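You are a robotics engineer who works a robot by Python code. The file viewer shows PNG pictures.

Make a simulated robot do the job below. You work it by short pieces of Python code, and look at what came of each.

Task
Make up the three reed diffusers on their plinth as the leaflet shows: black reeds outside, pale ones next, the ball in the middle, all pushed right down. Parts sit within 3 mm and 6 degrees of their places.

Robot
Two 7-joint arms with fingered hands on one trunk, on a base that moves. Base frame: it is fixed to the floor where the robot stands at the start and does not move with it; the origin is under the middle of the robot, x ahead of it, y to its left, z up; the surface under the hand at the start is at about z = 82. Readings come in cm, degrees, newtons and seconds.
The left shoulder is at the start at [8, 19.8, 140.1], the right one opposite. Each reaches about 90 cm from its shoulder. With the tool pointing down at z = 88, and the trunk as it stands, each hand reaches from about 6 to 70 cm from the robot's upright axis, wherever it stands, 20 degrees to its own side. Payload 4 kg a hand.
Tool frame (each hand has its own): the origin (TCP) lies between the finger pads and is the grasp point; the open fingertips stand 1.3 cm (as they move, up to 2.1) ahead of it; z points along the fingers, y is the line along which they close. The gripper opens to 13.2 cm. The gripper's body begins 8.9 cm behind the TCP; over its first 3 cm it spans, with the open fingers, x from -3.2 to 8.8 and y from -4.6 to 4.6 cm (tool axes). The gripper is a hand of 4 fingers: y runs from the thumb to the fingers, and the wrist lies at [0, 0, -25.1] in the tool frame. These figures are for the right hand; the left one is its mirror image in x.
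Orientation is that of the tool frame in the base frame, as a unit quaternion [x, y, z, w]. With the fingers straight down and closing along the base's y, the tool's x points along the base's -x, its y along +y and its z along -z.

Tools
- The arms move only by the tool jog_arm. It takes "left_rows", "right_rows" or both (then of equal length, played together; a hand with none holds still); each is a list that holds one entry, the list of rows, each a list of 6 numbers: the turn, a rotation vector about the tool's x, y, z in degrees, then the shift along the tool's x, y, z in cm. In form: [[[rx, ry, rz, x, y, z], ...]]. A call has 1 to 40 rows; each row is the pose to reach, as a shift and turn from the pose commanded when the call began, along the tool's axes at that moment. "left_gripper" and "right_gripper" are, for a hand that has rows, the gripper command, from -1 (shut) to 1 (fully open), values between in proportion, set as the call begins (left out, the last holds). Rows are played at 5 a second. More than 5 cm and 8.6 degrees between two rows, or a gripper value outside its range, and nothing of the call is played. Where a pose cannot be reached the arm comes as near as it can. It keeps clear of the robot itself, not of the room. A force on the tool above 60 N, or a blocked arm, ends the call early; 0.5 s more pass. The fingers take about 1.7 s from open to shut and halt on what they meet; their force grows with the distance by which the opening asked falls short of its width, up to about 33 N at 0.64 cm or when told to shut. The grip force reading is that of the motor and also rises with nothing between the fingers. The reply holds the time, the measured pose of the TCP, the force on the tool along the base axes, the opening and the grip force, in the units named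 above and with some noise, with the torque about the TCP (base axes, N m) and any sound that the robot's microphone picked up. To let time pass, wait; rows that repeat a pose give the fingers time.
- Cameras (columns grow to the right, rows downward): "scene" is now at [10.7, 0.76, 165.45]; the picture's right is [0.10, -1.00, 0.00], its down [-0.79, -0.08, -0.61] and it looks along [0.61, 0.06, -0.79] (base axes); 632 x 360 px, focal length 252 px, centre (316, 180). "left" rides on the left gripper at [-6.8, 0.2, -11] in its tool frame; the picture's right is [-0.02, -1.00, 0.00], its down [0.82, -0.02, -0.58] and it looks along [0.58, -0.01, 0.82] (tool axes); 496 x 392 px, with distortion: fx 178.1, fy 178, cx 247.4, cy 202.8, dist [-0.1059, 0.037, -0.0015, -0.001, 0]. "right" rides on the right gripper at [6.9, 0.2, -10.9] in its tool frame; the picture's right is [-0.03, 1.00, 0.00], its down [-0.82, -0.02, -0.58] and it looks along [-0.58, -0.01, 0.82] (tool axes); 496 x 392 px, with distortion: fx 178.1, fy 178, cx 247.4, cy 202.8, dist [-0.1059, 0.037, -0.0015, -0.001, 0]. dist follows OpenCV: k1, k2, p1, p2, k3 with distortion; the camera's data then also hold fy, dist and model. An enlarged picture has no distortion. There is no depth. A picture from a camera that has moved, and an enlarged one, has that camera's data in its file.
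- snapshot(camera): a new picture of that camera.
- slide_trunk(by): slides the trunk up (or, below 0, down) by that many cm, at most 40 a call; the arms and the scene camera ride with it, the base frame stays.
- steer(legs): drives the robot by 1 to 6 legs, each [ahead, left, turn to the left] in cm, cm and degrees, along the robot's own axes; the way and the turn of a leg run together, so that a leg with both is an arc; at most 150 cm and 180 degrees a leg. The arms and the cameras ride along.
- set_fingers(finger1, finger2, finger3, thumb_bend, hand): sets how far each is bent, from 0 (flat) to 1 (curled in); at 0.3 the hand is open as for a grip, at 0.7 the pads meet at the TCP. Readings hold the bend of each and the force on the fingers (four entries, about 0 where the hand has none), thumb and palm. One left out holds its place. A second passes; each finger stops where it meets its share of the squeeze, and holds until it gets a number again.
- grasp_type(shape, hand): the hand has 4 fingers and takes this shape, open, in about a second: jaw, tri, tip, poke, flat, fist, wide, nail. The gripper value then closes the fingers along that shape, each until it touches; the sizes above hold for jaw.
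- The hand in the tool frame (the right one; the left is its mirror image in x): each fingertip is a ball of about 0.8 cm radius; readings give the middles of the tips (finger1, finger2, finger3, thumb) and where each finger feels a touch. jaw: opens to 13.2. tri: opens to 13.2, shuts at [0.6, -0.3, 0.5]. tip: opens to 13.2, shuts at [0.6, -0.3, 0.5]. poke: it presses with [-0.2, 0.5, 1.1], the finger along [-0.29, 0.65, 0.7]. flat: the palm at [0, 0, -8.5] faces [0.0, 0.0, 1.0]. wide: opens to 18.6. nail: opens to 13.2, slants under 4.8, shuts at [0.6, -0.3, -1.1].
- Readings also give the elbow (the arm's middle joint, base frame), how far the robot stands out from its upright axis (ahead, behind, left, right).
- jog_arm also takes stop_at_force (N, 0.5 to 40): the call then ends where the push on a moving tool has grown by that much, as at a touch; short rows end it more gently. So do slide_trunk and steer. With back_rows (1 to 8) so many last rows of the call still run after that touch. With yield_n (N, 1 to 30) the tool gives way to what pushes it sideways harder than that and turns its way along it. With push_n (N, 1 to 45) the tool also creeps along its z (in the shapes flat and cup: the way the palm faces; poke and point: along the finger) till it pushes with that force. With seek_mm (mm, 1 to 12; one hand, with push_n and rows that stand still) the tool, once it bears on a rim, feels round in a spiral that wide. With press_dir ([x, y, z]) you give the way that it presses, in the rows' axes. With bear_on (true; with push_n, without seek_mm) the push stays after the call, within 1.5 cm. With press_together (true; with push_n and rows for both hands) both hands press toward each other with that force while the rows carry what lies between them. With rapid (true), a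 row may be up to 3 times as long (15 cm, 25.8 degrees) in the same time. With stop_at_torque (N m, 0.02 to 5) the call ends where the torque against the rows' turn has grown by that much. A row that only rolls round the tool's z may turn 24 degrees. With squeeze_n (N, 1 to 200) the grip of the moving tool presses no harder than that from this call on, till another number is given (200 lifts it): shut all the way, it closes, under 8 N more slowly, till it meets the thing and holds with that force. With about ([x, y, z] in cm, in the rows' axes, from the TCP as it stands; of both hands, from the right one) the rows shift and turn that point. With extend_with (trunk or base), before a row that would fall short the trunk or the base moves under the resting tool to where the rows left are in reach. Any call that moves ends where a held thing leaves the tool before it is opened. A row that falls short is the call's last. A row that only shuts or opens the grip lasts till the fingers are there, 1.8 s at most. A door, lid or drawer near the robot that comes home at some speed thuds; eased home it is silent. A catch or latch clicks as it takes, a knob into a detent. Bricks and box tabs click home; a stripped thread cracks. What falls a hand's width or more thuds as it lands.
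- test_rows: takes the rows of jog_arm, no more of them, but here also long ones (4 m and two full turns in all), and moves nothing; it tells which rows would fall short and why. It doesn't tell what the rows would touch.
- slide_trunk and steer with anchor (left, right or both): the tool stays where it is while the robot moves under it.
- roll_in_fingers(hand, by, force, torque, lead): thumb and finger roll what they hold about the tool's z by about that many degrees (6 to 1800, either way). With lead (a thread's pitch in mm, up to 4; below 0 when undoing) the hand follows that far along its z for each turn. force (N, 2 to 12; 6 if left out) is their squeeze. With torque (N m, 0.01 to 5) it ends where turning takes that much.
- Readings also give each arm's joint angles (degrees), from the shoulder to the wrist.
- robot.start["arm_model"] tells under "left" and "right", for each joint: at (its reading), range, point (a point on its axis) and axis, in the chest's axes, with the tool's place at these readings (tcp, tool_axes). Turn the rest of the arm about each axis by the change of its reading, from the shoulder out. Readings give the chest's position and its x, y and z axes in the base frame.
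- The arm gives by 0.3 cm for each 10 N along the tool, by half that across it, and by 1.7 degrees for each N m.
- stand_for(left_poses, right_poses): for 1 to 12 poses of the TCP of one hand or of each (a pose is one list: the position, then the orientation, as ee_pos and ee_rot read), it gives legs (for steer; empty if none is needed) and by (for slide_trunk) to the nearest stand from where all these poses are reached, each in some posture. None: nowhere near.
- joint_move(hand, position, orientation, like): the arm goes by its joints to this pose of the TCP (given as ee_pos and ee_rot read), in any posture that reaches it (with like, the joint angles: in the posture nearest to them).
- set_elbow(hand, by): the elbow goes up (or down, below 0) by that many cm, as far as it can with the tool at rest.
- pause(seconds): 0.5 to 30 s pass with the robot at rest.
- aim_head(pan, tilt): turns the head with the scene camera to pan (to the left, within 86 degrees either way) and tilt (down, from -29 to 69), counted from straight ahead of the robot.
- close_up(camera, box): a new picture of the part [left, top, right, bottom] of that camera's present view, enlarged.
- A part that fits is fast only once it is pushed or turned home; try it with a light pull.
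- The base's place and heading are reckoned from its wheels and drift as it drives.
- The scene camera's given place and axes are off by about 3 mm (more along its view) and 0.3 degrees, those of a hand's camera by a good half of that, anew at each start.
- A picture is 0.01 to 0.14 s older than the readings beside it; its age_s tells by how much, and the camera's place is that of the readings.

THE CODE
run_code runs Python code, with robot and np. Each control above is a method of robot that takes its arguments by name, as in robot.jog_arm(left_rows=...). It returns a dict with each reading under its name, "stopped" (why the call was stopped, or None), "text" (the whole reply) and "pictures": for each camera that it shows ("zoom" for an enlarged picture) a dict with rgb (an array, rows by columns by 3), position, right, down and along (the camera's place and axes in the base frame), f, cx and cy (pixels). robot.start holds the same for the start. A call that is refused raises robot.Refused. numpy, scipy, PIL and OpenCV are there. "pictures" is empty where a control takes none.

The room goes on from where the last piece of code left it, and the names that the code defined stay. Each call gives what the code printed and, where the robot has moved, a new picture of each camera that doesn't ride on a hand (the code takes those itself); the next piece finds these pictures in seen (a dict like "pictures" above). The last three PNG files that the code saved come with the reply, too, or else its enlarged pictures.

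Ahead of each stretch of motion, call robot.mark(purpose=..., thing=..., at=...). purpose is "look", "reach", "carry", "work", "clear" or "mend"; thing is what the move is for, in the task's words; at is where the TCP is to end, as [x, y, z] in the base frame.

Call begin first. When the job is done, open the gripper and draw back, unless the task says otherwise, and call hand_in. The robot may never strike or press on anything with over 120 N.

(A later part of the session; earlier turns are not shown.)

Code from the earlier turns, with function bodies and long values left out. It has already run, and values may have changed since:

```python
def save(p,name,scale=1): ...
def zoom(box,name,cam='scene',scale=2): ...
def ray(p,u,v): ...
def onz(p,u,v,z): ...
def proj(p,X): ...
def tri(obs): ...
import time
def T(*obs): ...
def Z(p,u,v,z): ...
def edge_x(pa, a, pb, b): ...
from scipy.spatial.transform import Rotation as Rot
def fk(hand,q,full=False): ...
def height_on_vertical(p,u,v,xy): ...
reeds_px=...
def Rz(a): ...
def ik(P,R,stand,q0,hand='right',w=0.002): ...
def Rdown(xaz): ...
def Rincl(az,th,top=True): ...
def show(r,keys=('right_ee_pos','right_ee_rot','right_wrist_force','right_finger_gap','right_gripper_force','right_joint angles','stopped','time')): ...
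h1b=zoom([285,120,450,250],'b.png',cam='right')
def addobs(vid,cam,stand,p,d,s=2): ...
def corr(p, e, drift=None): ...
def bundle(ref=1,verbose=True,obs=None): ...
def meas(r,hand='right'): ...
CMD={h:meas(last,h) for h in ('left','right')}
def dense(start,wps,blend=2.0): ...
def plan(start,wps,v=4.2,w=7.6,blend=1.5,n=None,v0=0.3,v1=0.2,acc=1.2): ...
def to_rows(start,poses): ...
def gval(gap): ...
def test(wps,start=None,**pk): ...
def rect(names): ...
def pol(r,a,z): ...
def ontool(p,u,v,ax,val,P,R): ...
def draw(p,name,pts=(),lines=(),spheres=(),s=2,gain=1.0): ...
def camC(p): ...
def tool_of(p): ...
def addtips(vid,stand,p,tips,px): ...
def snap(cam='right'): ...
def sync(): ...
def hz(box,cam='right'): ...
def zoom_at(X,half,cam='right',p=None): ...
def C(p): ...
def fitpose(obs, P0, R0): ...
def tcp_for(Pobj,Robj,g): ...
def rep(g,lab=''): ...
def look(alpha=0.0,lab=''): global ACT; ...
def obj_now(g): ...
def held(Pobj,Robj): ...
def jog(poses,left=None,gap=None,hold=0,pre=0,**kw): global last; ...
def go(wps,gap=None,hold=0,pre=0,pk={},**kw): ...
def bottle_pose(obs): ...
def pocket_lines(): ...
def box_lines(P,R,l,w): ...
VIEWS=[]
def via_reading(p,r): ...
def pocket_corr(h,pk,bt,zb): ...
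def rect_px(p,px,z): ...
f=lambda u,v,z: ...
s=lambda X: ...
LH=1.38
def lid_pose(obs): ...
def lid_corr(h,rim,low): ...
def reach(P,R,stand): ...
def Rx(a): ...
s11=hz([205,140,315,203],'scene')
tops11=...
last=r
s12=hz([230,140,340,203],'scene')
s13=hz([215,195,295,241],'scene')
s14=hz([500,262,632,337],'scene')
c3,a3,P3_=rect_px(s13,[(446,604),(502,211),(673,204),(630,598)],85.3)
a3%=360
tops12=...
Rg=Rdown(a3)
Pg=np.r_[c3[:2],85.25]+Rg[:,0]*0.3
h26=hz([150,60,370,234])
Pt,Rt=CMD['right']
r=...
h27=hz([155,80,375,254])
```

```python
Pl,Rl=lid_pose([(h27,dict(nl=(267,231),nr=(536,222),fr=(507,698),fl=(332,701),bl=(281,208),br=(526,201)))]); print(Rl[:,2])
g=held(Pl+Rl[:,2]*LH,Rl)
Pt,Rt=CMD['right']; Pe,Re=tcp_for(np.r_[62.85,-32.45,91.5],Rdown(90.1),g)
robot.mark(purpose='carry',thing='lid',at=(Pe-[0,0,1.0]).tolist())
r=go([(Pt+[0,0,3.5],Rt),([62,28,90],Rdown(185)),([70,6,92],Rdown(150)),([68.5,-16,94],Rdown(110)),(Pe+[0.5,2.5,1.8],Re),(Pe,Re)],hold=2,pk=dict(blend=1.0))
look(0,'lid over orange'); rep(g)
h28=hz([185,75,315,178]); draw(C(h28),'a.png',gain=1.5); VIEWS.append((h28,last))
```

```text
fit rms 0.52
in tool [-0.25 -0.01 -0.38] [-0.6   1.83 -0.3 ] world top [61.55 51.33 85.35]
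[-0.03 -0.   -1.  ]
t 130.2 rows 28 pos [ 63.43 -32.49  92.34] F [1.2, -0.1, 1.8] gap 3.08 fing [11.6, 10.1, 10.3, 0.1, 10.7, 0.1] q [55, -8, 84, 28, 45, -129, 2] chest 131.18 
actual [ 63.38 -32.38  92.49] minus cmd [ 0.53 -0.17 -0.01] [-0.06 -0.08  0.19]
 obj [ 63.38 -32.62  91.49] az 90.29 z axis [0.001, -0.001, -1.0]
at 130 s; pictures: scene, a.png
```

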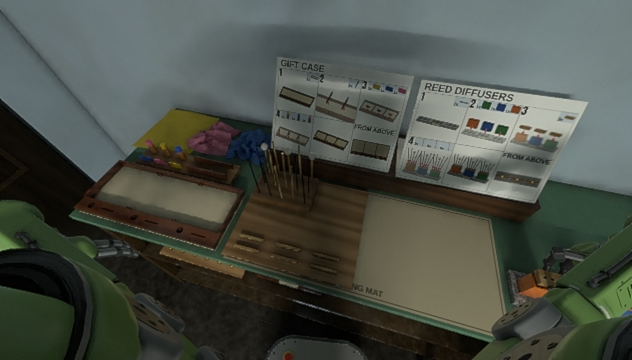

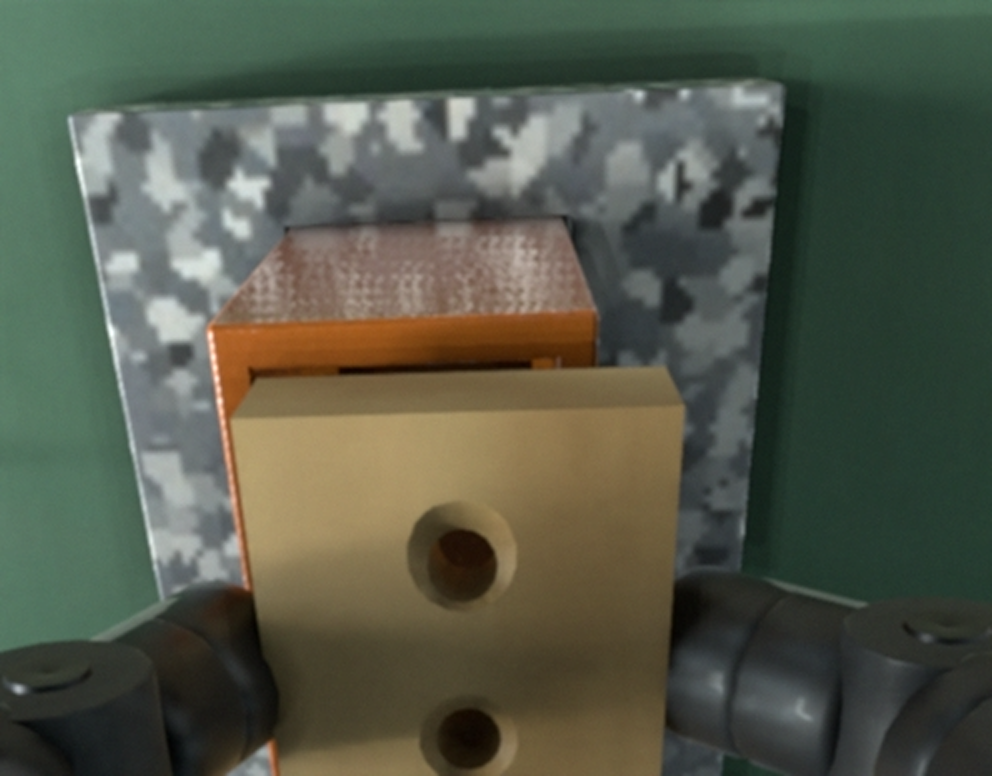

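```python
a,b=Z(C(h28),208,326,90.45),Z(C(h28),598,310,90.45); print(a,b,np.linalg.norm(a-b))
for z in (91.1,91.3,91.5):
    a2,b2=Z(C(h28),252,377,z),Z(C(h28),667,366,z); print(z,a2,b2,np.linalg.norm(a2-b2))
a2,b2=Z(C(h28),252,377,91.2),Z(C(h28),667,366,91.2)
d=((a+b)-(a2+b2))/2; d[2]=0.15; dy=0.3; d[0]+=np.radians(dy)*4.3; print(d)
look(1.0,'resync')
Pt,Rt=CMD['right']; Rn=Rz(dy)@Rx(0.7)@Rt
r=jog([(Pt+[0,0,0.25]+d*0.4,Rn),(Pt+d,Rn)],hold=2)
look(0,'lid over orange 2'); rep(g)
h29=hz([185,75,315,178]); draw(C(h29),'a.png',gain=1.5); VIEWS.append((h29,last))
```

```text
[ 61.05 -27.88  90.45] [ 64.64 -27.84  90.45] 3.5830440775595247
91.1 [ 61.52 -28.19  91.1 ] [ 65.21 -28.19  91.1 ] 3.6960264529162488
91.3 [ 61.55 -28.15  91.3 ] [ 65.18 -28.15  91.3 ] 3.634432605128373
91.5 [ 61.59 -28.1   91.5 ] [ 65.16 -28.11  91.5 ] 3.572838757340519
[-0.5   0.31  0.15]
actual [ 63.38 -32.38  92.49] minus cmd [ 0.53 -0.17 -0.01] [-0.06 -0.08  0.19]
t 131.8 rows 4 pos [ 62.68 -31.91  92.55] F [-0.3, -0.5, -0.2] gap 3.08 fing [11.0, 10.1, 10.5, 0.0, 10.7, 0.1] q [55, -11, 86, 29, 46, -130, 2] chest 131.18 
actual [ 62.56 -31.8   92.54] minus cmd [-0.32  0.26 -0.09] [-0.21  0.19 -0.41]
 obj [ 62.56 -32.04  91.55] az 90.17 z axis [-0.002, 0.007, -1.0]
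at 132 s; pictures: scene, a.png
```

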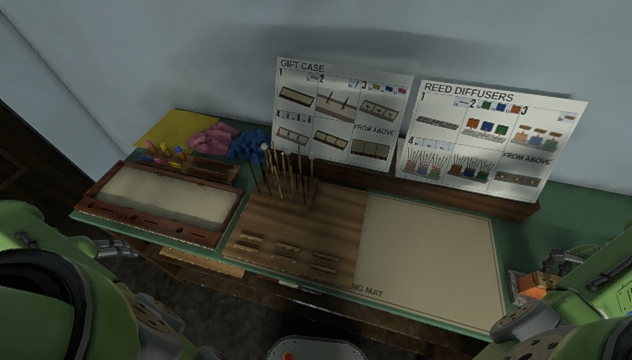

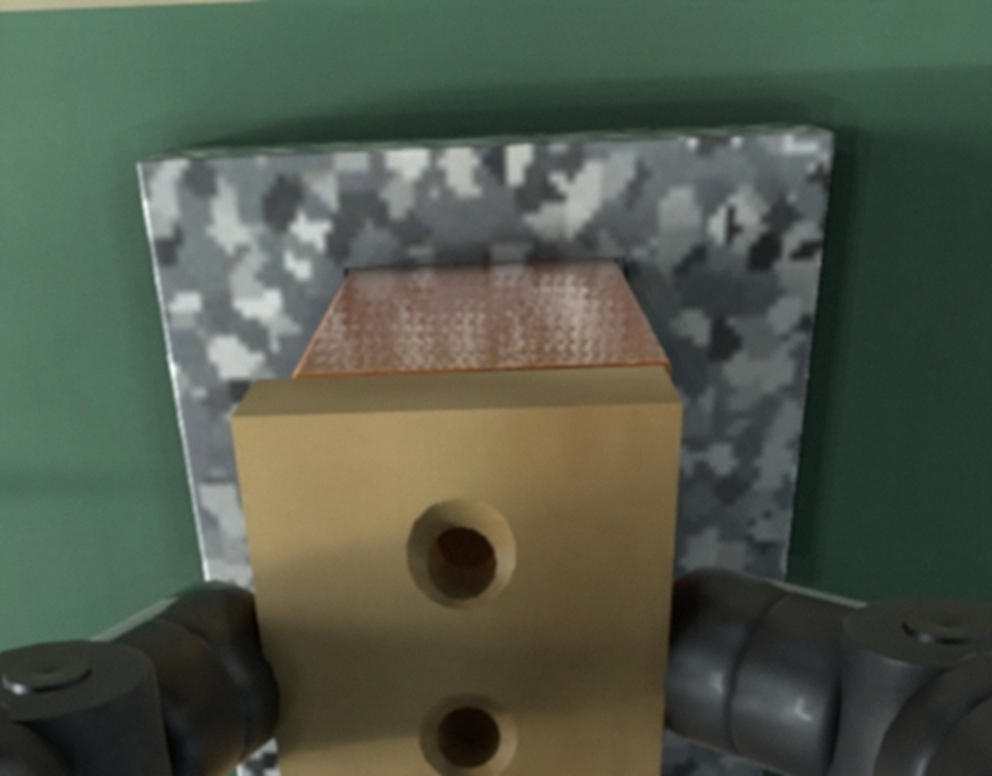

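```python
def settle(t=1.2):
    time.sleep(t); snap()
settle(); look(0,'rest'); h29=hz([185,75,315,178]); draw(C(h29),'a.png',gain=1.5); rep(g)
d=lid_corr(h29,[(293,377),(671,363)],[(253,380),(667,366)])
```

```text
actual [ 62.56 -31.8   92.54] minus cmd [-0.32  0.26 -0.09] [-0.21  0.19 -0.41]
 obj [ 62.56 -32.04  91.55] az 90.17 z axis [-0.002, 0.007, -1.0]
[ 60.95 -27.77  90.45] [ 64.53 -27.74  90.45] [ 60.77 -27.56  91.55] [ 64.35 -27.54  91.55] 3.572211794563421 3.5820510099054013
corr [ 0.18 -0.21  0.  ]
at 132 s; pictures: a.png
```

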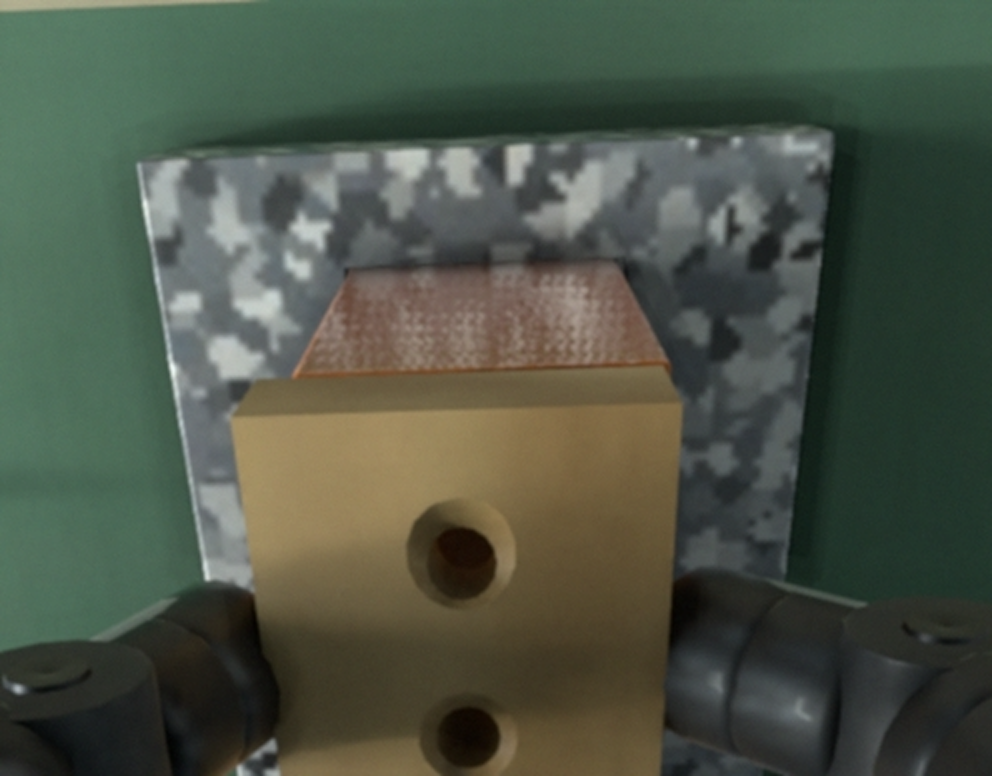

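```python
Pt,Rt=CMD['right']; d=np.array([0.19,-0.19,-0.3])
r=jog([(Pt+d,Rz(0.2)@Rt)],hold=2); settle()
look(0,'lid over orange 3'); rep(g)
h30=hz([185,75,315,178]); draw(C(h30),'a.png',gain=1.5); VIEWS.append((h30,last))
```

```text
t 132.6 rows 3 pos [ 62.72 -32.03  92.27] F [-0.6, 0.2, 0.6] gap 3.08 fing [11.2, 10.2, 10.5, 0.1, 10.9, 0.0] q [55, -10, 85, 29, 45, -130, 1] chest 131.18 
actual [ 62.7  -32.1   92.27] minus cmd [-0.38  0.16 -0.07] [-0.32  0.31 -0.16]
 obj [ 62.69 -32.33  91.27] az 90.62 z axis [-0.004, 0.006, -1.0]
at 133 s; pictures: scene, a.png
```

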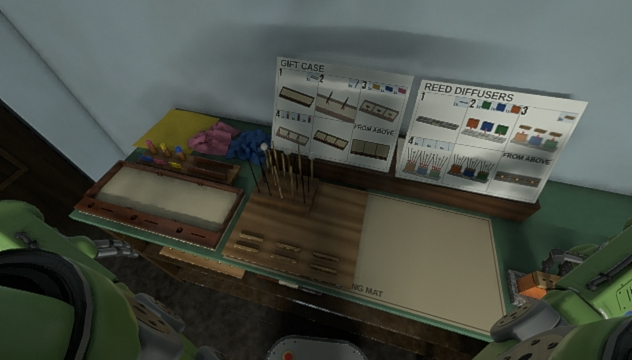

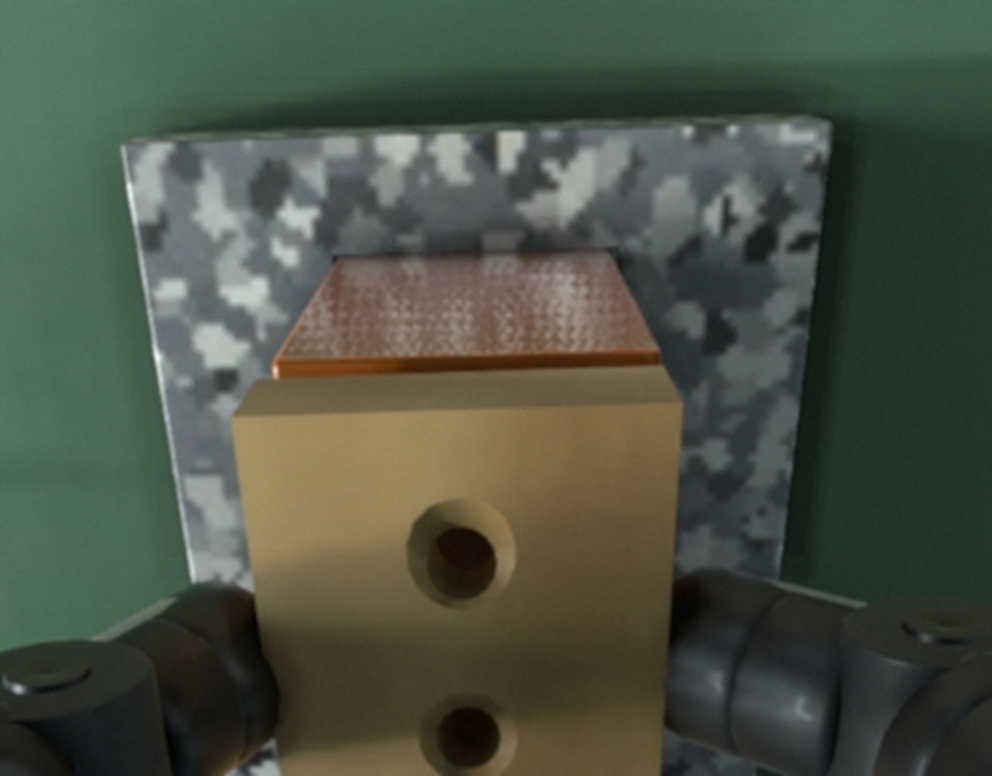

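```python
d=lid_corr(h30,[(274,362),(661,351)],[(253,380),(666,365)])
Pt,Rt=CMD['right']
r=go([(Pt+d*0.8+[0,0,-0.15],Rt),(Pt+d*0.8+[0,0,-1.4],Rt)],pk=dict(v=0.25,v0=0.1,blend=0),stop_at_force=6); settle()
look(0,'lid on orange'); rep(g); h31=hz([185,75,315,178]); draw(C(h31),'a.png',gain=1.5); VIEWS.append((h31,last)); print(last['right_ft_torque'])
```

```text
[ 60.93 -27.89  90.45] [ 64.49 -27.86  90.45] [ 60.87 -27.86  91.27] [ 64.44 -27.81  91.27] 3.555359301996997 3.5708121408756854
corr [ 0.06 -0.04  0.  ]
t 134.2 rows 6 pos [ 62.9  -31.95  91.54] F [0.3, -0.9, 2.5] gap 3.07 fing [11.8, 10.8, 10.9, 0.0, 11.4, 0.0] q [55, -10, 84, 29, 45, -129, 1] chest 131.18 STOP stopped in row 5 (right hand): the force on the tool changed by as much as was asked; the 
actual [ 62.76 -31.98  91.66] minus cmd [-0.36  0.31 -0.  ] [-0.17  0.43 -0.17]
 obj [ 62.76 -32.21  90.66] az 90.61 z axis [-0.006, 0.008, -1.0]
[0.04, 0.03, -0.02]
at 134 s; pictures: scene, a.png
```

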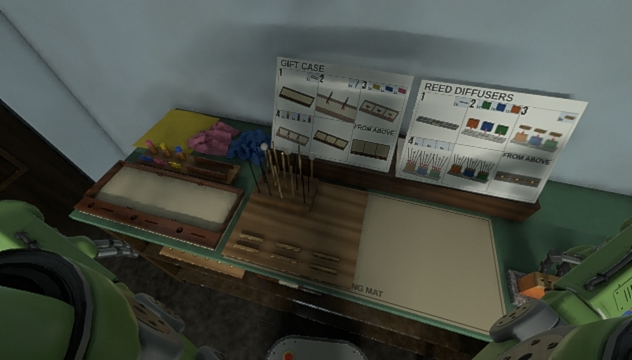

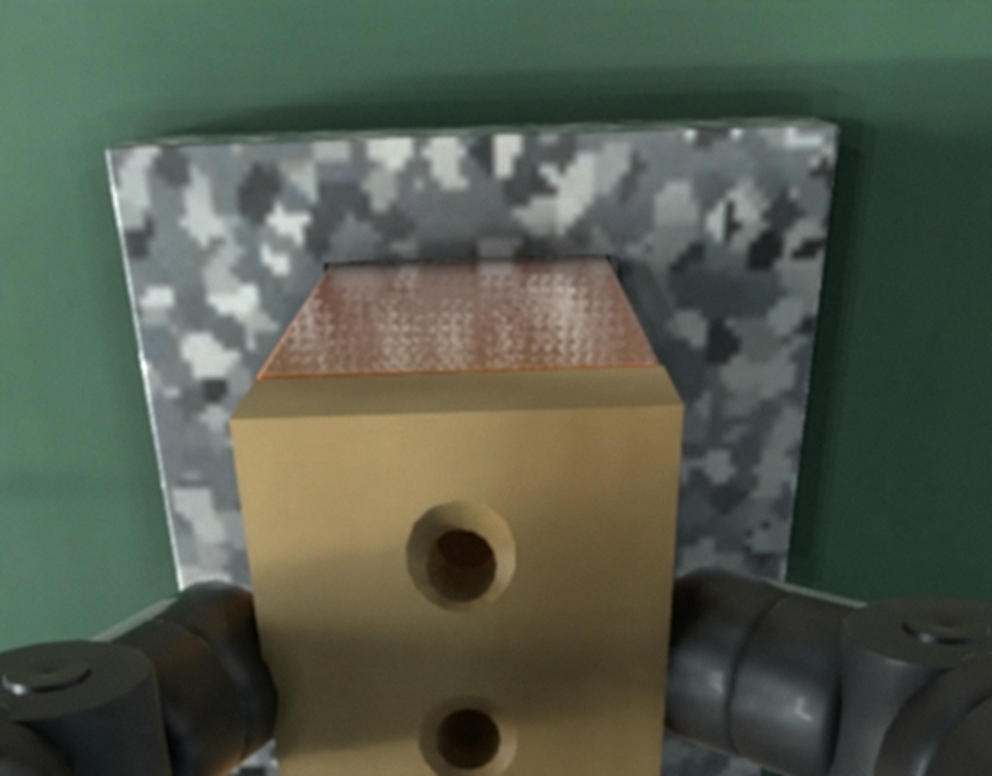

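```python
Pt,Rt=CMD['right']; CMD['right']=(Pt+np.array([-0.35,0.24,-0.05]),Rot.from_rotvec(np.radians([-0.2,0.3,-0.25])).as_matrix()@Rt); Pt,Rt=CMD['right']
robot.mark(purpose='clear',thing='lid',at=[64,-26,98])
r=go([(Pt+[0,0.2,4.0],Rt),([64,-26,98],Rdown(104))],gap=4.8,pre=2,pk=dict(v1=1.0)); settle()
h32=snap(); VIEWS.append((h32,last)); h32z=hz([170,150,330,276]); draw(C(h32z),'c.png',gain=1.4)
r=robot.grasp_type(shape='tip',hand='right'); last=r; print(r['right_fingertips'],r['right_bend'],r['right_finger_gap'])
Rb=Rincl(38,55,False); Pb_=np.array([81.14,36.25,98.95])
pre=Pb_-Rb@np.array([0.6,-0.3,0.5])+np.array([-6,-12,5.5])
robot.mark(purpose='reach',thing='ball reed',at=(Pb_-Rb@np.array([0.6,-0.3,0.5])).tolist())
wps=[([70,-5,101],Rot.from_euler('z',5,degrees=True).as_matrix()@Rincl(-15,75,False)),(pre,Rb)]
test(wps)
r=go(wps,gap=3.2); settle(); look(0,'pre ball'); print(r['right_fingertips'],r['right_bend'])
draw(C(snap()),'a.png',gain=1.4); draw(zoom_at(ACT[0],45,'scene'),'b.png',gain=1.5)
```

```text
t 137.2 rows 8 pos [ 63.95 -25.87  97.95] F [-0.1, 0.0, 0.0] gap 4.79 fing [0.1, 0.0, 0.0, 0.0, 0.0, 0.0] q [49, -18, 96, 34, 59, -147, 6] chest 130.79 
[[1.83, 7.35, 0.49], [-1.84, 7.39, 0.58], [-1.78, -7.34, 0.56], [1.8, -7.37, 0.6]] [0.31, 0.3, 0.3, 0.32] 12.49
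20 every row is in reach
right fingertips at the last pose, as now bent (base frame): [[69.5, 29.6, 104.0], [71.8, 31.5, 106.1], [80.9, 20.0, 106.0], [78.6, 18.1, 104.0]]
t 143.3 rows 20 pos [ 74.92  24.52 105.59] F [0.1, 0.0, -0.3] gap 3.12 fing [0.0, 0.0, 0.0, 0.1, 0.0, 0.0] q [-15, -17, 73, 77, 49, -121, -58] chest 130.51 
actual [ 74.91  24.55 105.63] minus cmd [-0.21 -0.06  0.42] [ 0.07 -0.2  -0.04]
[[1.79, 2.4, 0.51], [-1.77, 2.33, 0.51], [-1.74, -2.23, 0.55], [1.77, -2.43, 0.52]] [0.6, 0.6, 0.61, 0.61]
at 143 s; pictures: scene, c.png, a.png, b.png
```

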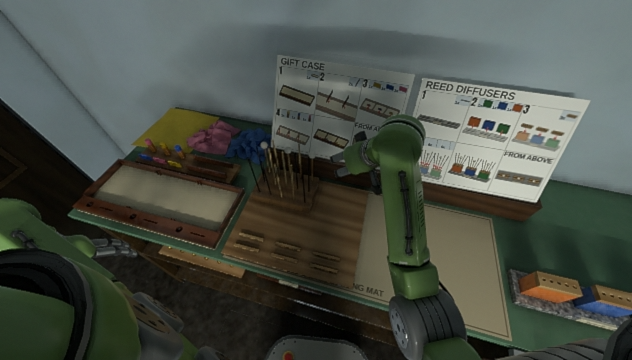

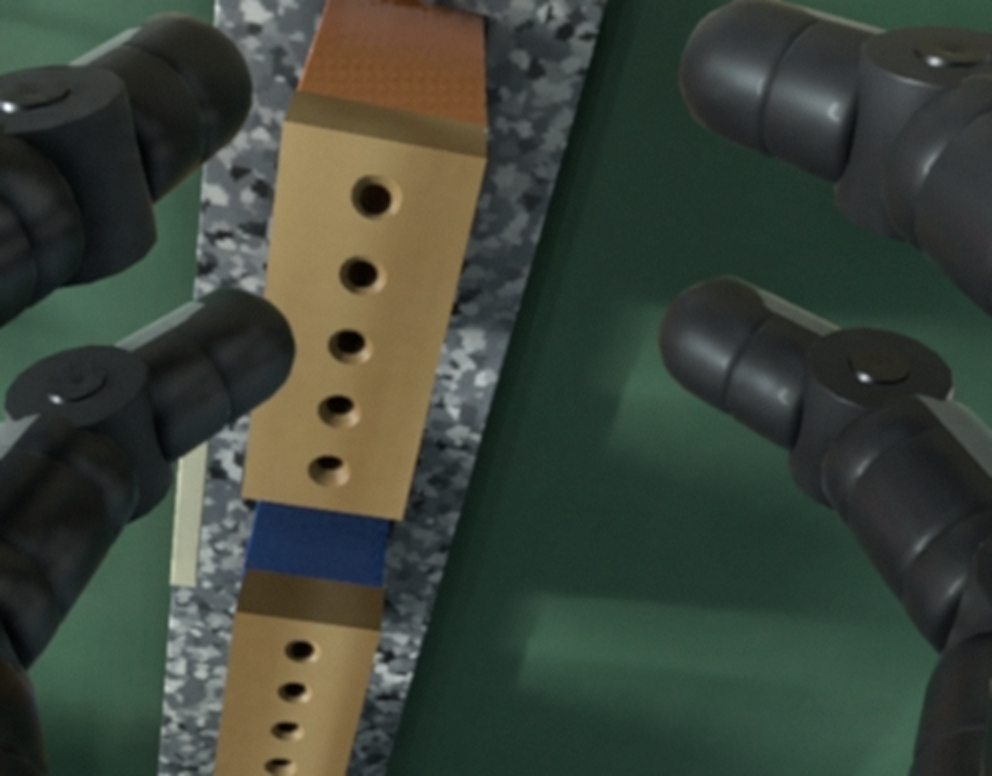

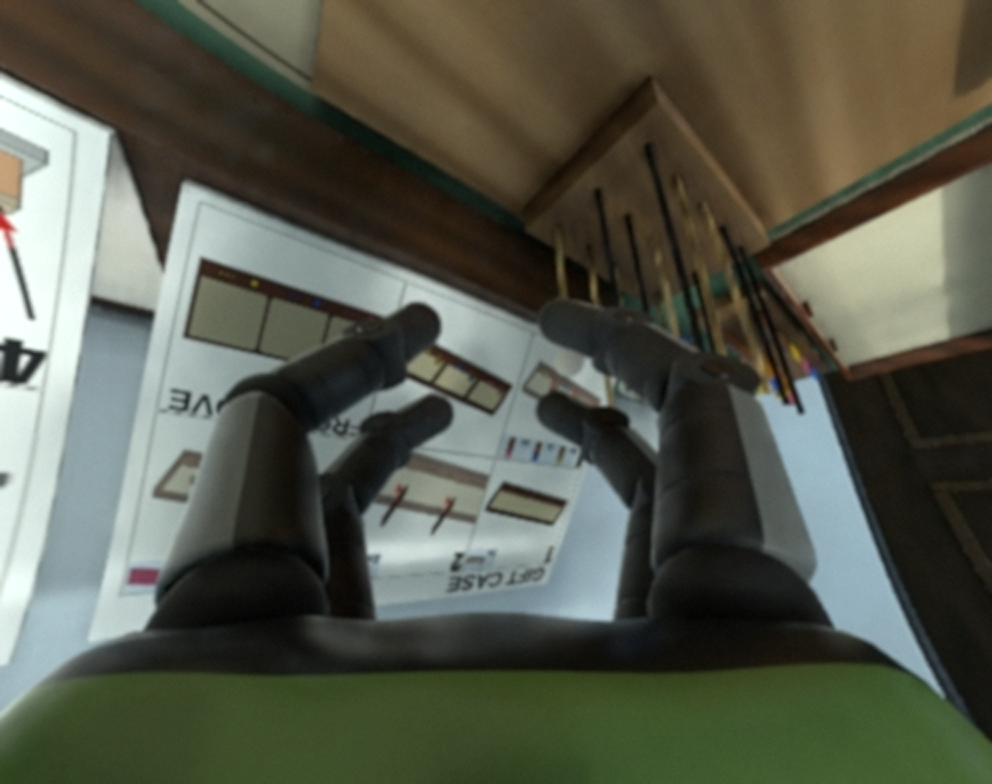

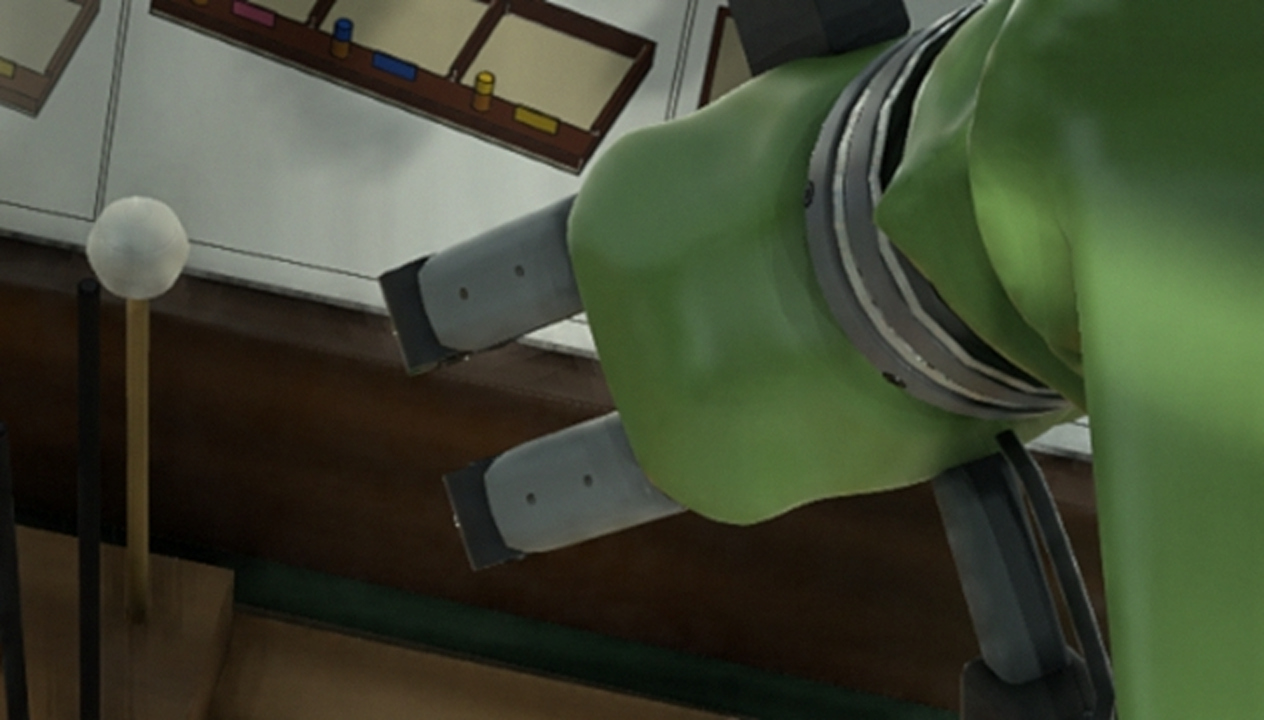

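```python
P1t,R1t=tool_of(h1b); print('open',ontool(C(h1b),495,250,0,2.7,P1t,R1t),ontool(C(h1b),603,415,0,2.8,P1t,R1t))
P_,R_=tool_of(h27); print('gap3.05',ontool(C(h27),692,357,0,2.7,P_,R_),ontool(C(h27),895,467,0,2.8,P_,R_),ontool(C(h27),160,385,0,2.7,P_,R_),ontool(C(h27),650,575,0,-0.9,P_,R_),ontool(C(h27),178,586,0,-0.9,P_,R_))
h33=hz([250,90,420,224]); draw(C(h33),'a.png',gain=1.8); VIEWS.append((h33,last))
s15=hz([230,140,340,203],'scene'); draw(s15,'b.png',gain=1.6)
s16=hz([505,262,632,334],'scene'); draw(s16,'c.png',gain=1.4)
```

```text
open [ 2.7   6.93 -1.76] [ 2.8   5.72 -5.02]
gap3.05 [ 2.7   3.84 -1.21] [ 2.8   4.76 -4.5 ] [ 2.7  -3.21 -1.71] [-0.9   3.81 -1.31] [-0.9  -3.83 -1.32]
at 143 s; pictures: a.png, b.png, c.png
```

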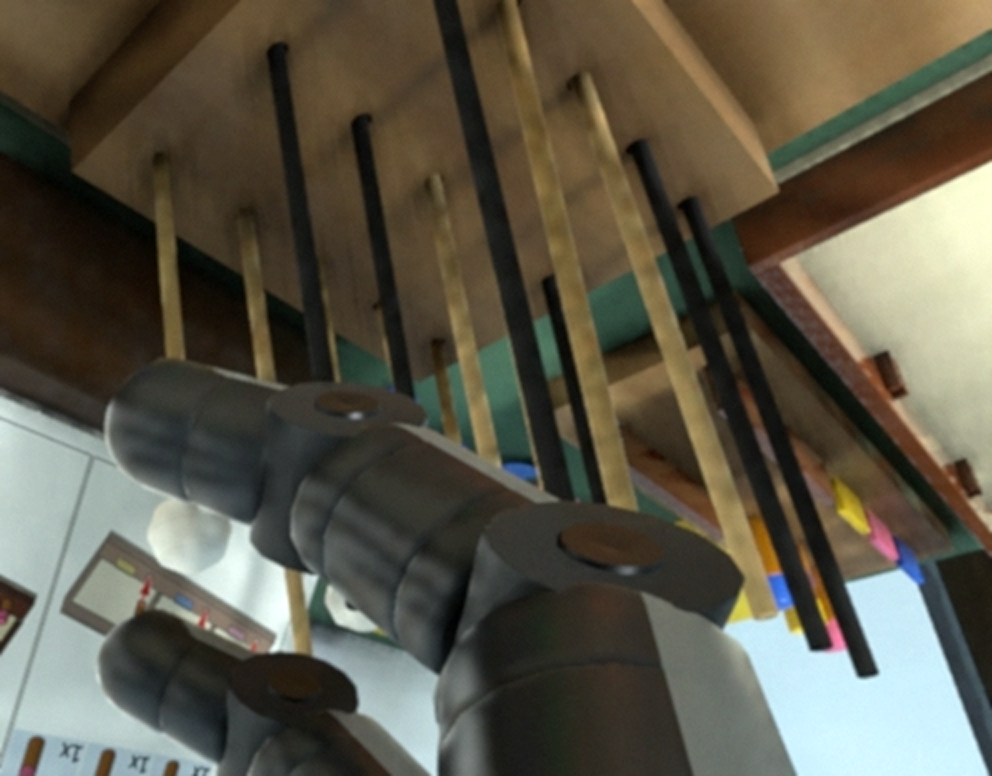

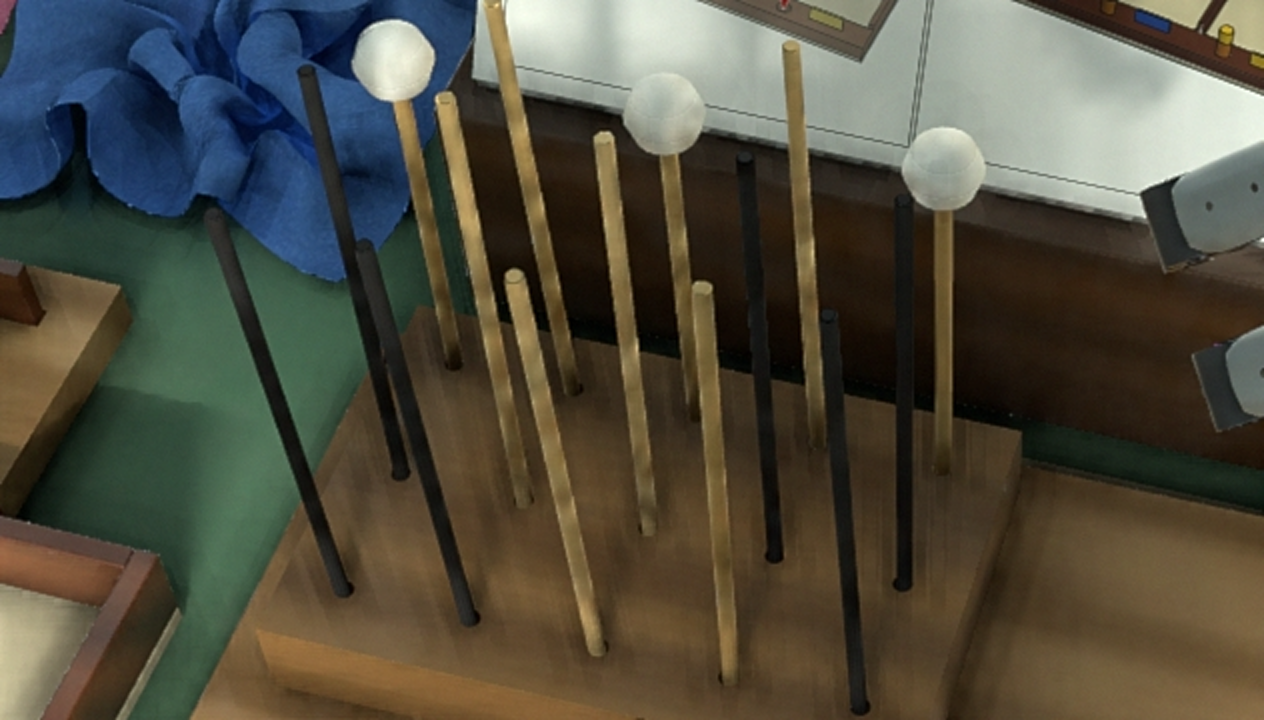

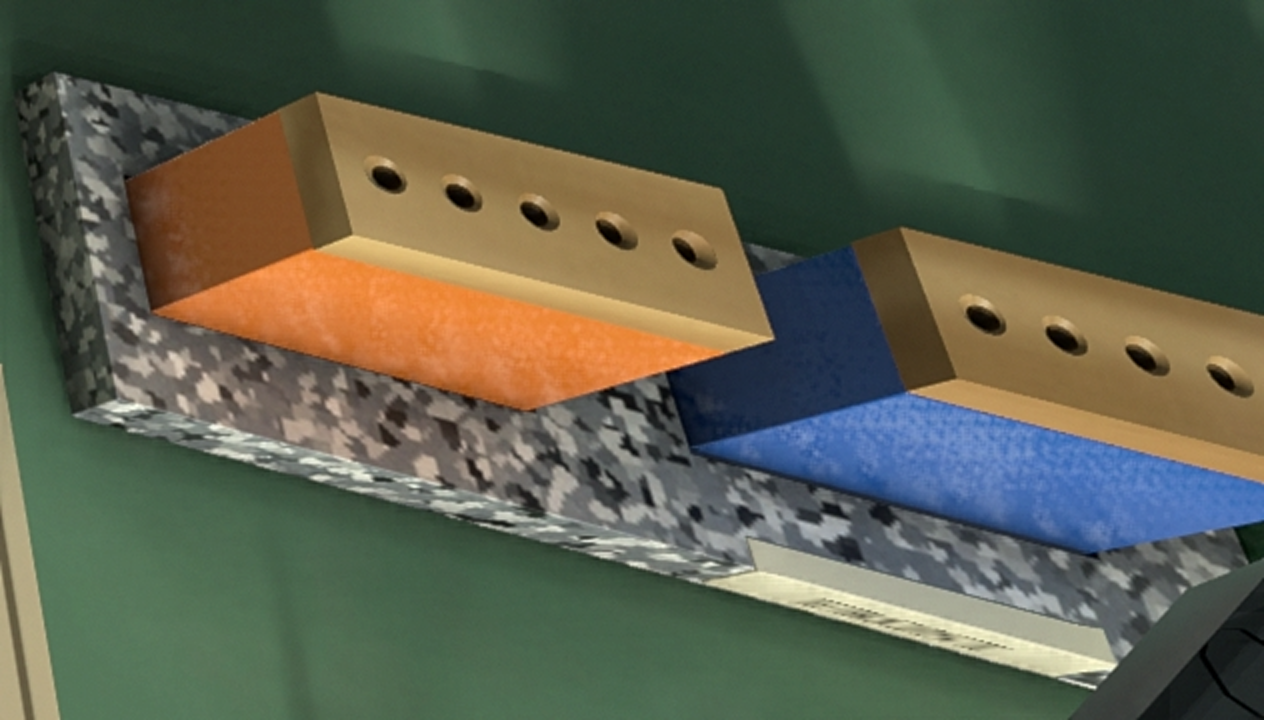

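```python
tops15={(0,0):(216,214),(0,1):(365,245),(0,2):(514,274),(0,3):(702,287),(0,4):(828,316),(1,0):(307,71),(1,1):(446,97),(1,2):(603,137),(1,3):(744,158),(1,4):(903,200),(2,0):(393,60),(2,1):(495,3),(2,2):(664,113),(2,3):(791,46),(2,4):(944,168)}
bases15={(0,0):(344,591),(0,1):(469,620),(0,2):(597,650),(0,3):(727,679),(0,4):(860,708),(1,0):(400,474),(1,1):(523,501),(1,2):(647,529),(1,3):(774,556),(1,4):(902,584),(2,0):(454,364),(2,1):(573,389),(2,2):(696,416),(2,3):(817,443),(2,4):(942,469)}
for k,q in {(2,4):(188,535),(0,0):(866,672),(0,1):(820,645),(0,2):(763,612)}.items(): print(k,T((C(s15),*tops15[k]),(C(h33),*q)))
for k,q in {(2,4):(162,158),(1,4):(277,48),(1,3):(361,120),(0,1):(638,146),(0,0):(690,203)}.items(): print('base',k,T((C(s15),*bases15[k]),(C(h33),*q)))
REED={}
for k in tops15:
    kind=reeds_px[k][2]; REED[k]=dict(kind=kind,top=Z(C(s15),*tops15[k],99.0 if kind=='O' else 102.8),base=Z(C(s15),*bases15[k],86.1))
    d=REED[k]['top']-REED[k]['base']; print(k,kind,REED[k]['top'],REED[k]['base'],np.degrees(d[:2]/d[2]).round(1))
def finger(x,sg,ty):
    dj=np.array([np.interp(ty,[0.8,2.35,2.83,7.4],[2.6,3.85,4.2,6.93]),np.interp(ty,[0.8,2.35,7.4],[-1.05,-1.28,-1.76])])
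    mj=np.array([np.interp(ty,[0.8,2.35,2.83,7.4],[4.4,4.8,5.1,5.75]),np.interp(ty,[0.8,2.35,7.4],[-4.1,-4.55,-5.0])])
    return [(np.array([x,sg*ty,0.5]),0.8),(np.array([x,sg*dj[0],dj[1]]),1.05),(np.array([x,sg*mj[0],mj[1]]),1.25),(np.array([x,sg*3.4,-9.5]),1.3)]
def hand_spheres(gl,gu):
    S=[];lab=[]
    for x,gp in ((1.8,gl),(-1.8,gu)):
        for sg in (1,-1):
            J=finger(x,sg,gp/2+0.8)
            for i in range(3):
                for t in np.linspace(0,1,8):
                    S.append(np.r_[J[i][0]*(1-t)+J[i+1][0]*t,J[i][1]*(1-t)+J[i+1][1]*t]); lab.append(('lo' if x>0 else 'up')+str(sg)+'_'+str(i))
    for x in np.linspace(-2.2,2.2,5):
        for y in np.linspace(-3.5,3.5,7):
            for z in (-9.6,-11.5,-13.5): S.append([x,y,z,1.25]); lab.append('palm')
    for x in np.linspace(4,8.0,5):
        for y in (-1.2,0,1.2):
            for z in (-9.7,-11,-12.5,-14): S.append([x,y,z,0.9]); lab.append('cam')
    return np.array(S),lab
def segdist(P,a,b):
    d=b-a; t=np.clip((P-a)@d/(d@d),0,1); return np.linalg.norm(P-a-t[:,None]*d,axis=1)
def clearance(P,R,gl,gu,obst):
    S,lab=hand_spheres(gl,gu); W=P+S[:,:3]@R.T; best=(9,None,None)
    for k,o in obst.items():
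        d=segdist(W,o['base'],o['top'])-0.25-S[:,3]
        if o['kind']=='O': d=np.minimum(d,np.linalg.norm(W-o['top'],axis=1)-1.15-S[:,3])
        i=d.argmin()
        if d[i]<best[0]: best=(round(d[i],2),k,lab[i])
    return best
PIN=np.array([1.8,0,0.5])
STAND=(19.8,18.2,10.4,131)
def pick_pose(k,az,th,depth=0.9):
    o=REED[k]; u=(o['top']-o['base']); u/=np.linalg.norm(u); X=o['top']-(0 if o['kind']=='O' else depth)*u
    R=Rincl(az,th,False); return X-R@PIN,R
def survey(k,left,gl,gu=None,ths=(55,60),azs=range(10,115,5)):
    ob={j:REED[j] for j in left if j!=k}
    for th in ths:
        out=[]
        for az in azs:
            P,R=pick_pose(k,az,th); c=min(clearance(P+[0,0,h],R,gl,gu or gl,ob) for h in (0,0.7,1.5,2.5,3.5)); out.append('%d:%.1f/%.0f'%(az,c[0],reach(P,R,STAND)))
        print(k,th,' '.join(out))
LEFT=set(REED)
survey((2,4),LEFT,2.9); print('upper open'); survey((2,4),LEFT,2.9,13.2); survey((2,4),LEFT,2.9,0.1)
```

```text
(2, 4) (array([81.11, 36.2 , 99.06]), array([0.04, 0.04]))
(0, 0) (array([ 71.16,  52.25, 102.78]), array([0.01, 0.01]))
(0, 1) (array([ 71.21,  48.25, 102.79]), array([0., 0.]))
(0, 2) (array([ 71.33,  44.36, 102.77]), array([0.02, 0.02]))
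base (2, 4) (array([80.78, 36.25, 85.93]), array([0., 0.]))
base (1, 4) (array([76.32, 36.19, 85.85]), array([0.04, 0.04]))
base (1, 3) (array([76.25, 40.18, 85.89]), array([0.01, 0.01]))
base (0, 1) (array([71.57, 48.1 , 85.93]), array([0.02, 0.02]))
base (0, 0) (array([71.46, 52.01, 86.03]), array([0.02, 0.02]))
(0, 0) B [ 71.13  52.23 102.8 ] [71.4  51.97 86.1 ] [-0.9  0.9]
(0, 1) B [ 71.2   48.25 102.8 ] [71.45 48.02 86.1 ] [-0.9  0.8]
(0, 2) P [ 71.33  44.35 102.8 ] [71.49 44.03 86.1 ] [-0.6  1.1]
(0, 3) P [ 72.21  39.78 102.8 ] [71.58 40.06 86.1 ] [ 2.2 -1. ]
(0, 4) B [ 72.17  36.53 102.8 ] [71.69 36.06 86.1 ] [1.7 1.6]
(1, 0) B [ 76.4   52.11 102.8 ] [75.9  52.08 86.1 ] [1.7 0.1]
(1, 1) P [ 76.53  48.27 102.8 ] [75.97 48.09 86.1 ] [1.9 0.6]
(1, 2) P [ 76.31  43.88 102.8 ] [76.02 44.12 86.1 ] [ 1.  -0.8]
(1, 3) B [ 76.61  40.18 102.8 ] [76.12 40.13 86.1 ] [1.7 0.2]
(1, 4) B [ 76.34  35.88 102.8 ] [76.2  36.15 86.1 ] [ 0.5 -1. ]
(2, 0) O [80.81 52.2  99.  ] [80.41 52.14 86.1 ] [1.8 0.3]
(2, 1) P [ 80.14  48.35 102.8 ] [80.49 48.19 86.1 ] [-1.2  0.6]
(2, 2) O [80.97 44.22 99.  ] [80.53 44.14 86.1 ] [1.9 0.4]
(2, 3) P [ 80.78  40.29 102.8 ] [80.56 40.2  86.1 ] [0.8 0.3]
(2, 4) O [81.11 36.22 99.  ] [80.65 36.22 86.1 ] [ 2.1 -0. ]
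(2, 4) 55 10:-0.6/51 15:-0.9/51 20:-0.9/50 25:-1.1/50 30:-1.1/50 35:-1.2/50 40:-1.1/50 45:-0.9/50 50:-0.8/50 55:-0.7/50 60:-0.8/51 65:-1.1/52 70:-1.3/52 75:-1.0/53 80:-0.7/54 85:-0.3/55 90:-0.1/56 95:0.1/57 100:-0.2/58 105:-0.4/59 110:-0.6/60
(2, 4) 60 10:-0.1/53 15:-0.5/52 20:-0.7/52 25:-0.8/51 30:-1.0/51 35:-1.0/51 40:-1.1/51 45:-1.2/51 50:-1.0/52 55:-0.9/52 60:-0.8/52 65:-1.0/53 70:-1.3/54 75:-1.1/54 80:-0.8/55 85:-0.5/56 90:-0.2/57 95:0.1/57 100:0.0/58 105:-0.3/59 110:-0.6/60
upper open
(2, 4) 55 10:-0.6/51 15:-0.9/51 20:-0.9/50 25:-0.6/50 30:-0.2/50 35:0.2/50 40:0.6/50 45:0.2/50 50:-0.1/50 55:-0.5/50 60:-0.8/51 65:-1.1/52 70:-1.3/52 75:-1.0/53 80:-0.7/54 85:-0.3/55 90:-0.1/56 95:0.2/57 100:0.5/58 105:0.1/59 110:-0.1/60
(2, 4) 60 10:-0.1/53 15:-0.5/52 20:-0.7/52 25:-0.6/51 30:-0.3/51 35:0.0/51 40:0.4/51 45:0.5/51 50:0.1/52 55:-0.3/52 60:-0.7/52 65:-1.0/53 70:-1.3/54 75:-1.1/54 80:-0.8/55 85:-0.5/56 90:-0.2/57 95:0.1/57 100:0.4/58 105:0.2/59 110:-0.1/60
(2, 4) 55 10:-0.6/51 15:-0.9/51 20:-0.9/50 25:-0.6/50 30:-0.7/50 35:-0.7/50 40:-0.6/50 45:-0.6/50 50:-0.4/50 55:-0.5/50 60:-0.8/51 65:-1.1/52 70:-1.3/52 75:-1.0/53 80:-0.7/54 85:-0.3/55 90:-0.1/56 95:0.2/57 100:0.2/58 105:0.0/59 110:-0.0/60
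(2, 4) 60 10:-0.1/53 15:-0.5/52 20:-0.7/52 25:-0.7/51 30:-0.8/51 35:-0.9/51 40:-0.8/51 45:-0.8/51 50:-0.7/52 55:-0.5/52 60:-0.7/52 65:-1.0/53 70:-1.3/54 75:-1.1/54 80:-0.8/55 85:-0.5/56 90:-0.2/57 95:0.1/57 100:0.0/58 105:-0.1/59 110:-0.2/60
at 143 s; pictures: none, as the robot has not moved
```

```python
def bend(gap): return float(0.7-gap/2/16.4)
def fingers(**kw):
    global last
    r=robot.set_fingers(hand='right',**kw); last=r
    print('t',r['time'],'bend',r['right_bend'],'tips',r['right_fingertips'],'ff',r['right_finger forces'],'gap',r['right_finger_gap'],'F',r['right_wrist_force'],r['stopped'])
    extra=[l for l in r['text'].split('\n') if not l.startswith(('left_','right_','time','trunk travel','robot x','stands out','chest','head pan','right joints allow','left joints allow','stopped in'))]
    if extra: print(extra)
    return r
REED[(2,4)]['top']=np.array([81.11,36.21,99.05])
look(0.8,'sync')
Pk,Rk=pick_pose((2,4),40,56)
wps=[(Pk+[-1.5,-3,6],Rk),(Pk+[0,0,4.5],Rk),(Pk,Rk)]
poses=plan(CMD['right'],wps,v=2.5,blend=0.7,acc=0.7)
ob={j:REED[j] for j in REED if j!=(2,4)}
print([clearance(P,R,3.0,13.2,ob)[0] for P,R in poses])
fingers(finger1=bend(3.0),thumb_bend=bend(3.0),finger2=0.3)
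r=jog(poses,hold=1); settle(); look(0,'ball1 around'); print(r['right_fingertips'])
def tipsW(): return [ACT[0]+ACT[1]@np.array(t) for t in last['right_fingertips']]
h34=hz([185,100,315,203]); draw(C(h34),'a.png',gain=1.4,spheres=[(t,0.8) for t in tipsW()]+[(ACT[0]+ACT[1]@PIN,1.15)])
draw(C(zoom_at(REED[(2,4)]['top'],45,'scene')),'b.png',gain=1.6)
```

```text
actual [ 74.91  24.55 105.63] minus cmd [-0.21 -0.06  0.42] [ 0.07 -0.2  -0.04]
[np.float64(4.64), np.float64(3.97), np.float64(3.35), np.float64(3.19), np.float64(2.88), np.float64(1.9), np.float64(1.74), np.float64(1.53), np.float64(0.76), np.float64(0.53), np.float64(0.52), np.float64(0.52)]
t 144.6 bend [0.6, 0.45, 0.61, 0.61] tips [[1.82, 2.46, 0.51], [-1.79, 4.99, 0.81], [-1.74, -2.23, 0.55], [1.77, -2.43, 0.52]] ff [0.1, 0.0, 0.0, 0.0, 0.1, 0.1] gap 3.39 F [0.2, -0.1, -0.4] None
t 147.5 rows 13 pos [ 82.07  36.97 100.53] F [-0.7, -0.3, -0.6] gap 3.39 fing [0.0, 0.0, 0.0, 0.1, 0.0, 0.0] q [-24, 12, 53, 54, 35, -102, -64] chest 130.52 
actual [ 82.13  36.96 100.6 ] minus cmd [ 0.09 -0.03  0.13] [-0.16  0.02  0.29]
[[1.82, 2.46, 0.51], [-1.82, 7.32, 0.47], [-1.74, -2.23, 0.55], [1.77, -2.43, 0.52]]
at 147 s; pictures: scene, a.png, b.png
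```

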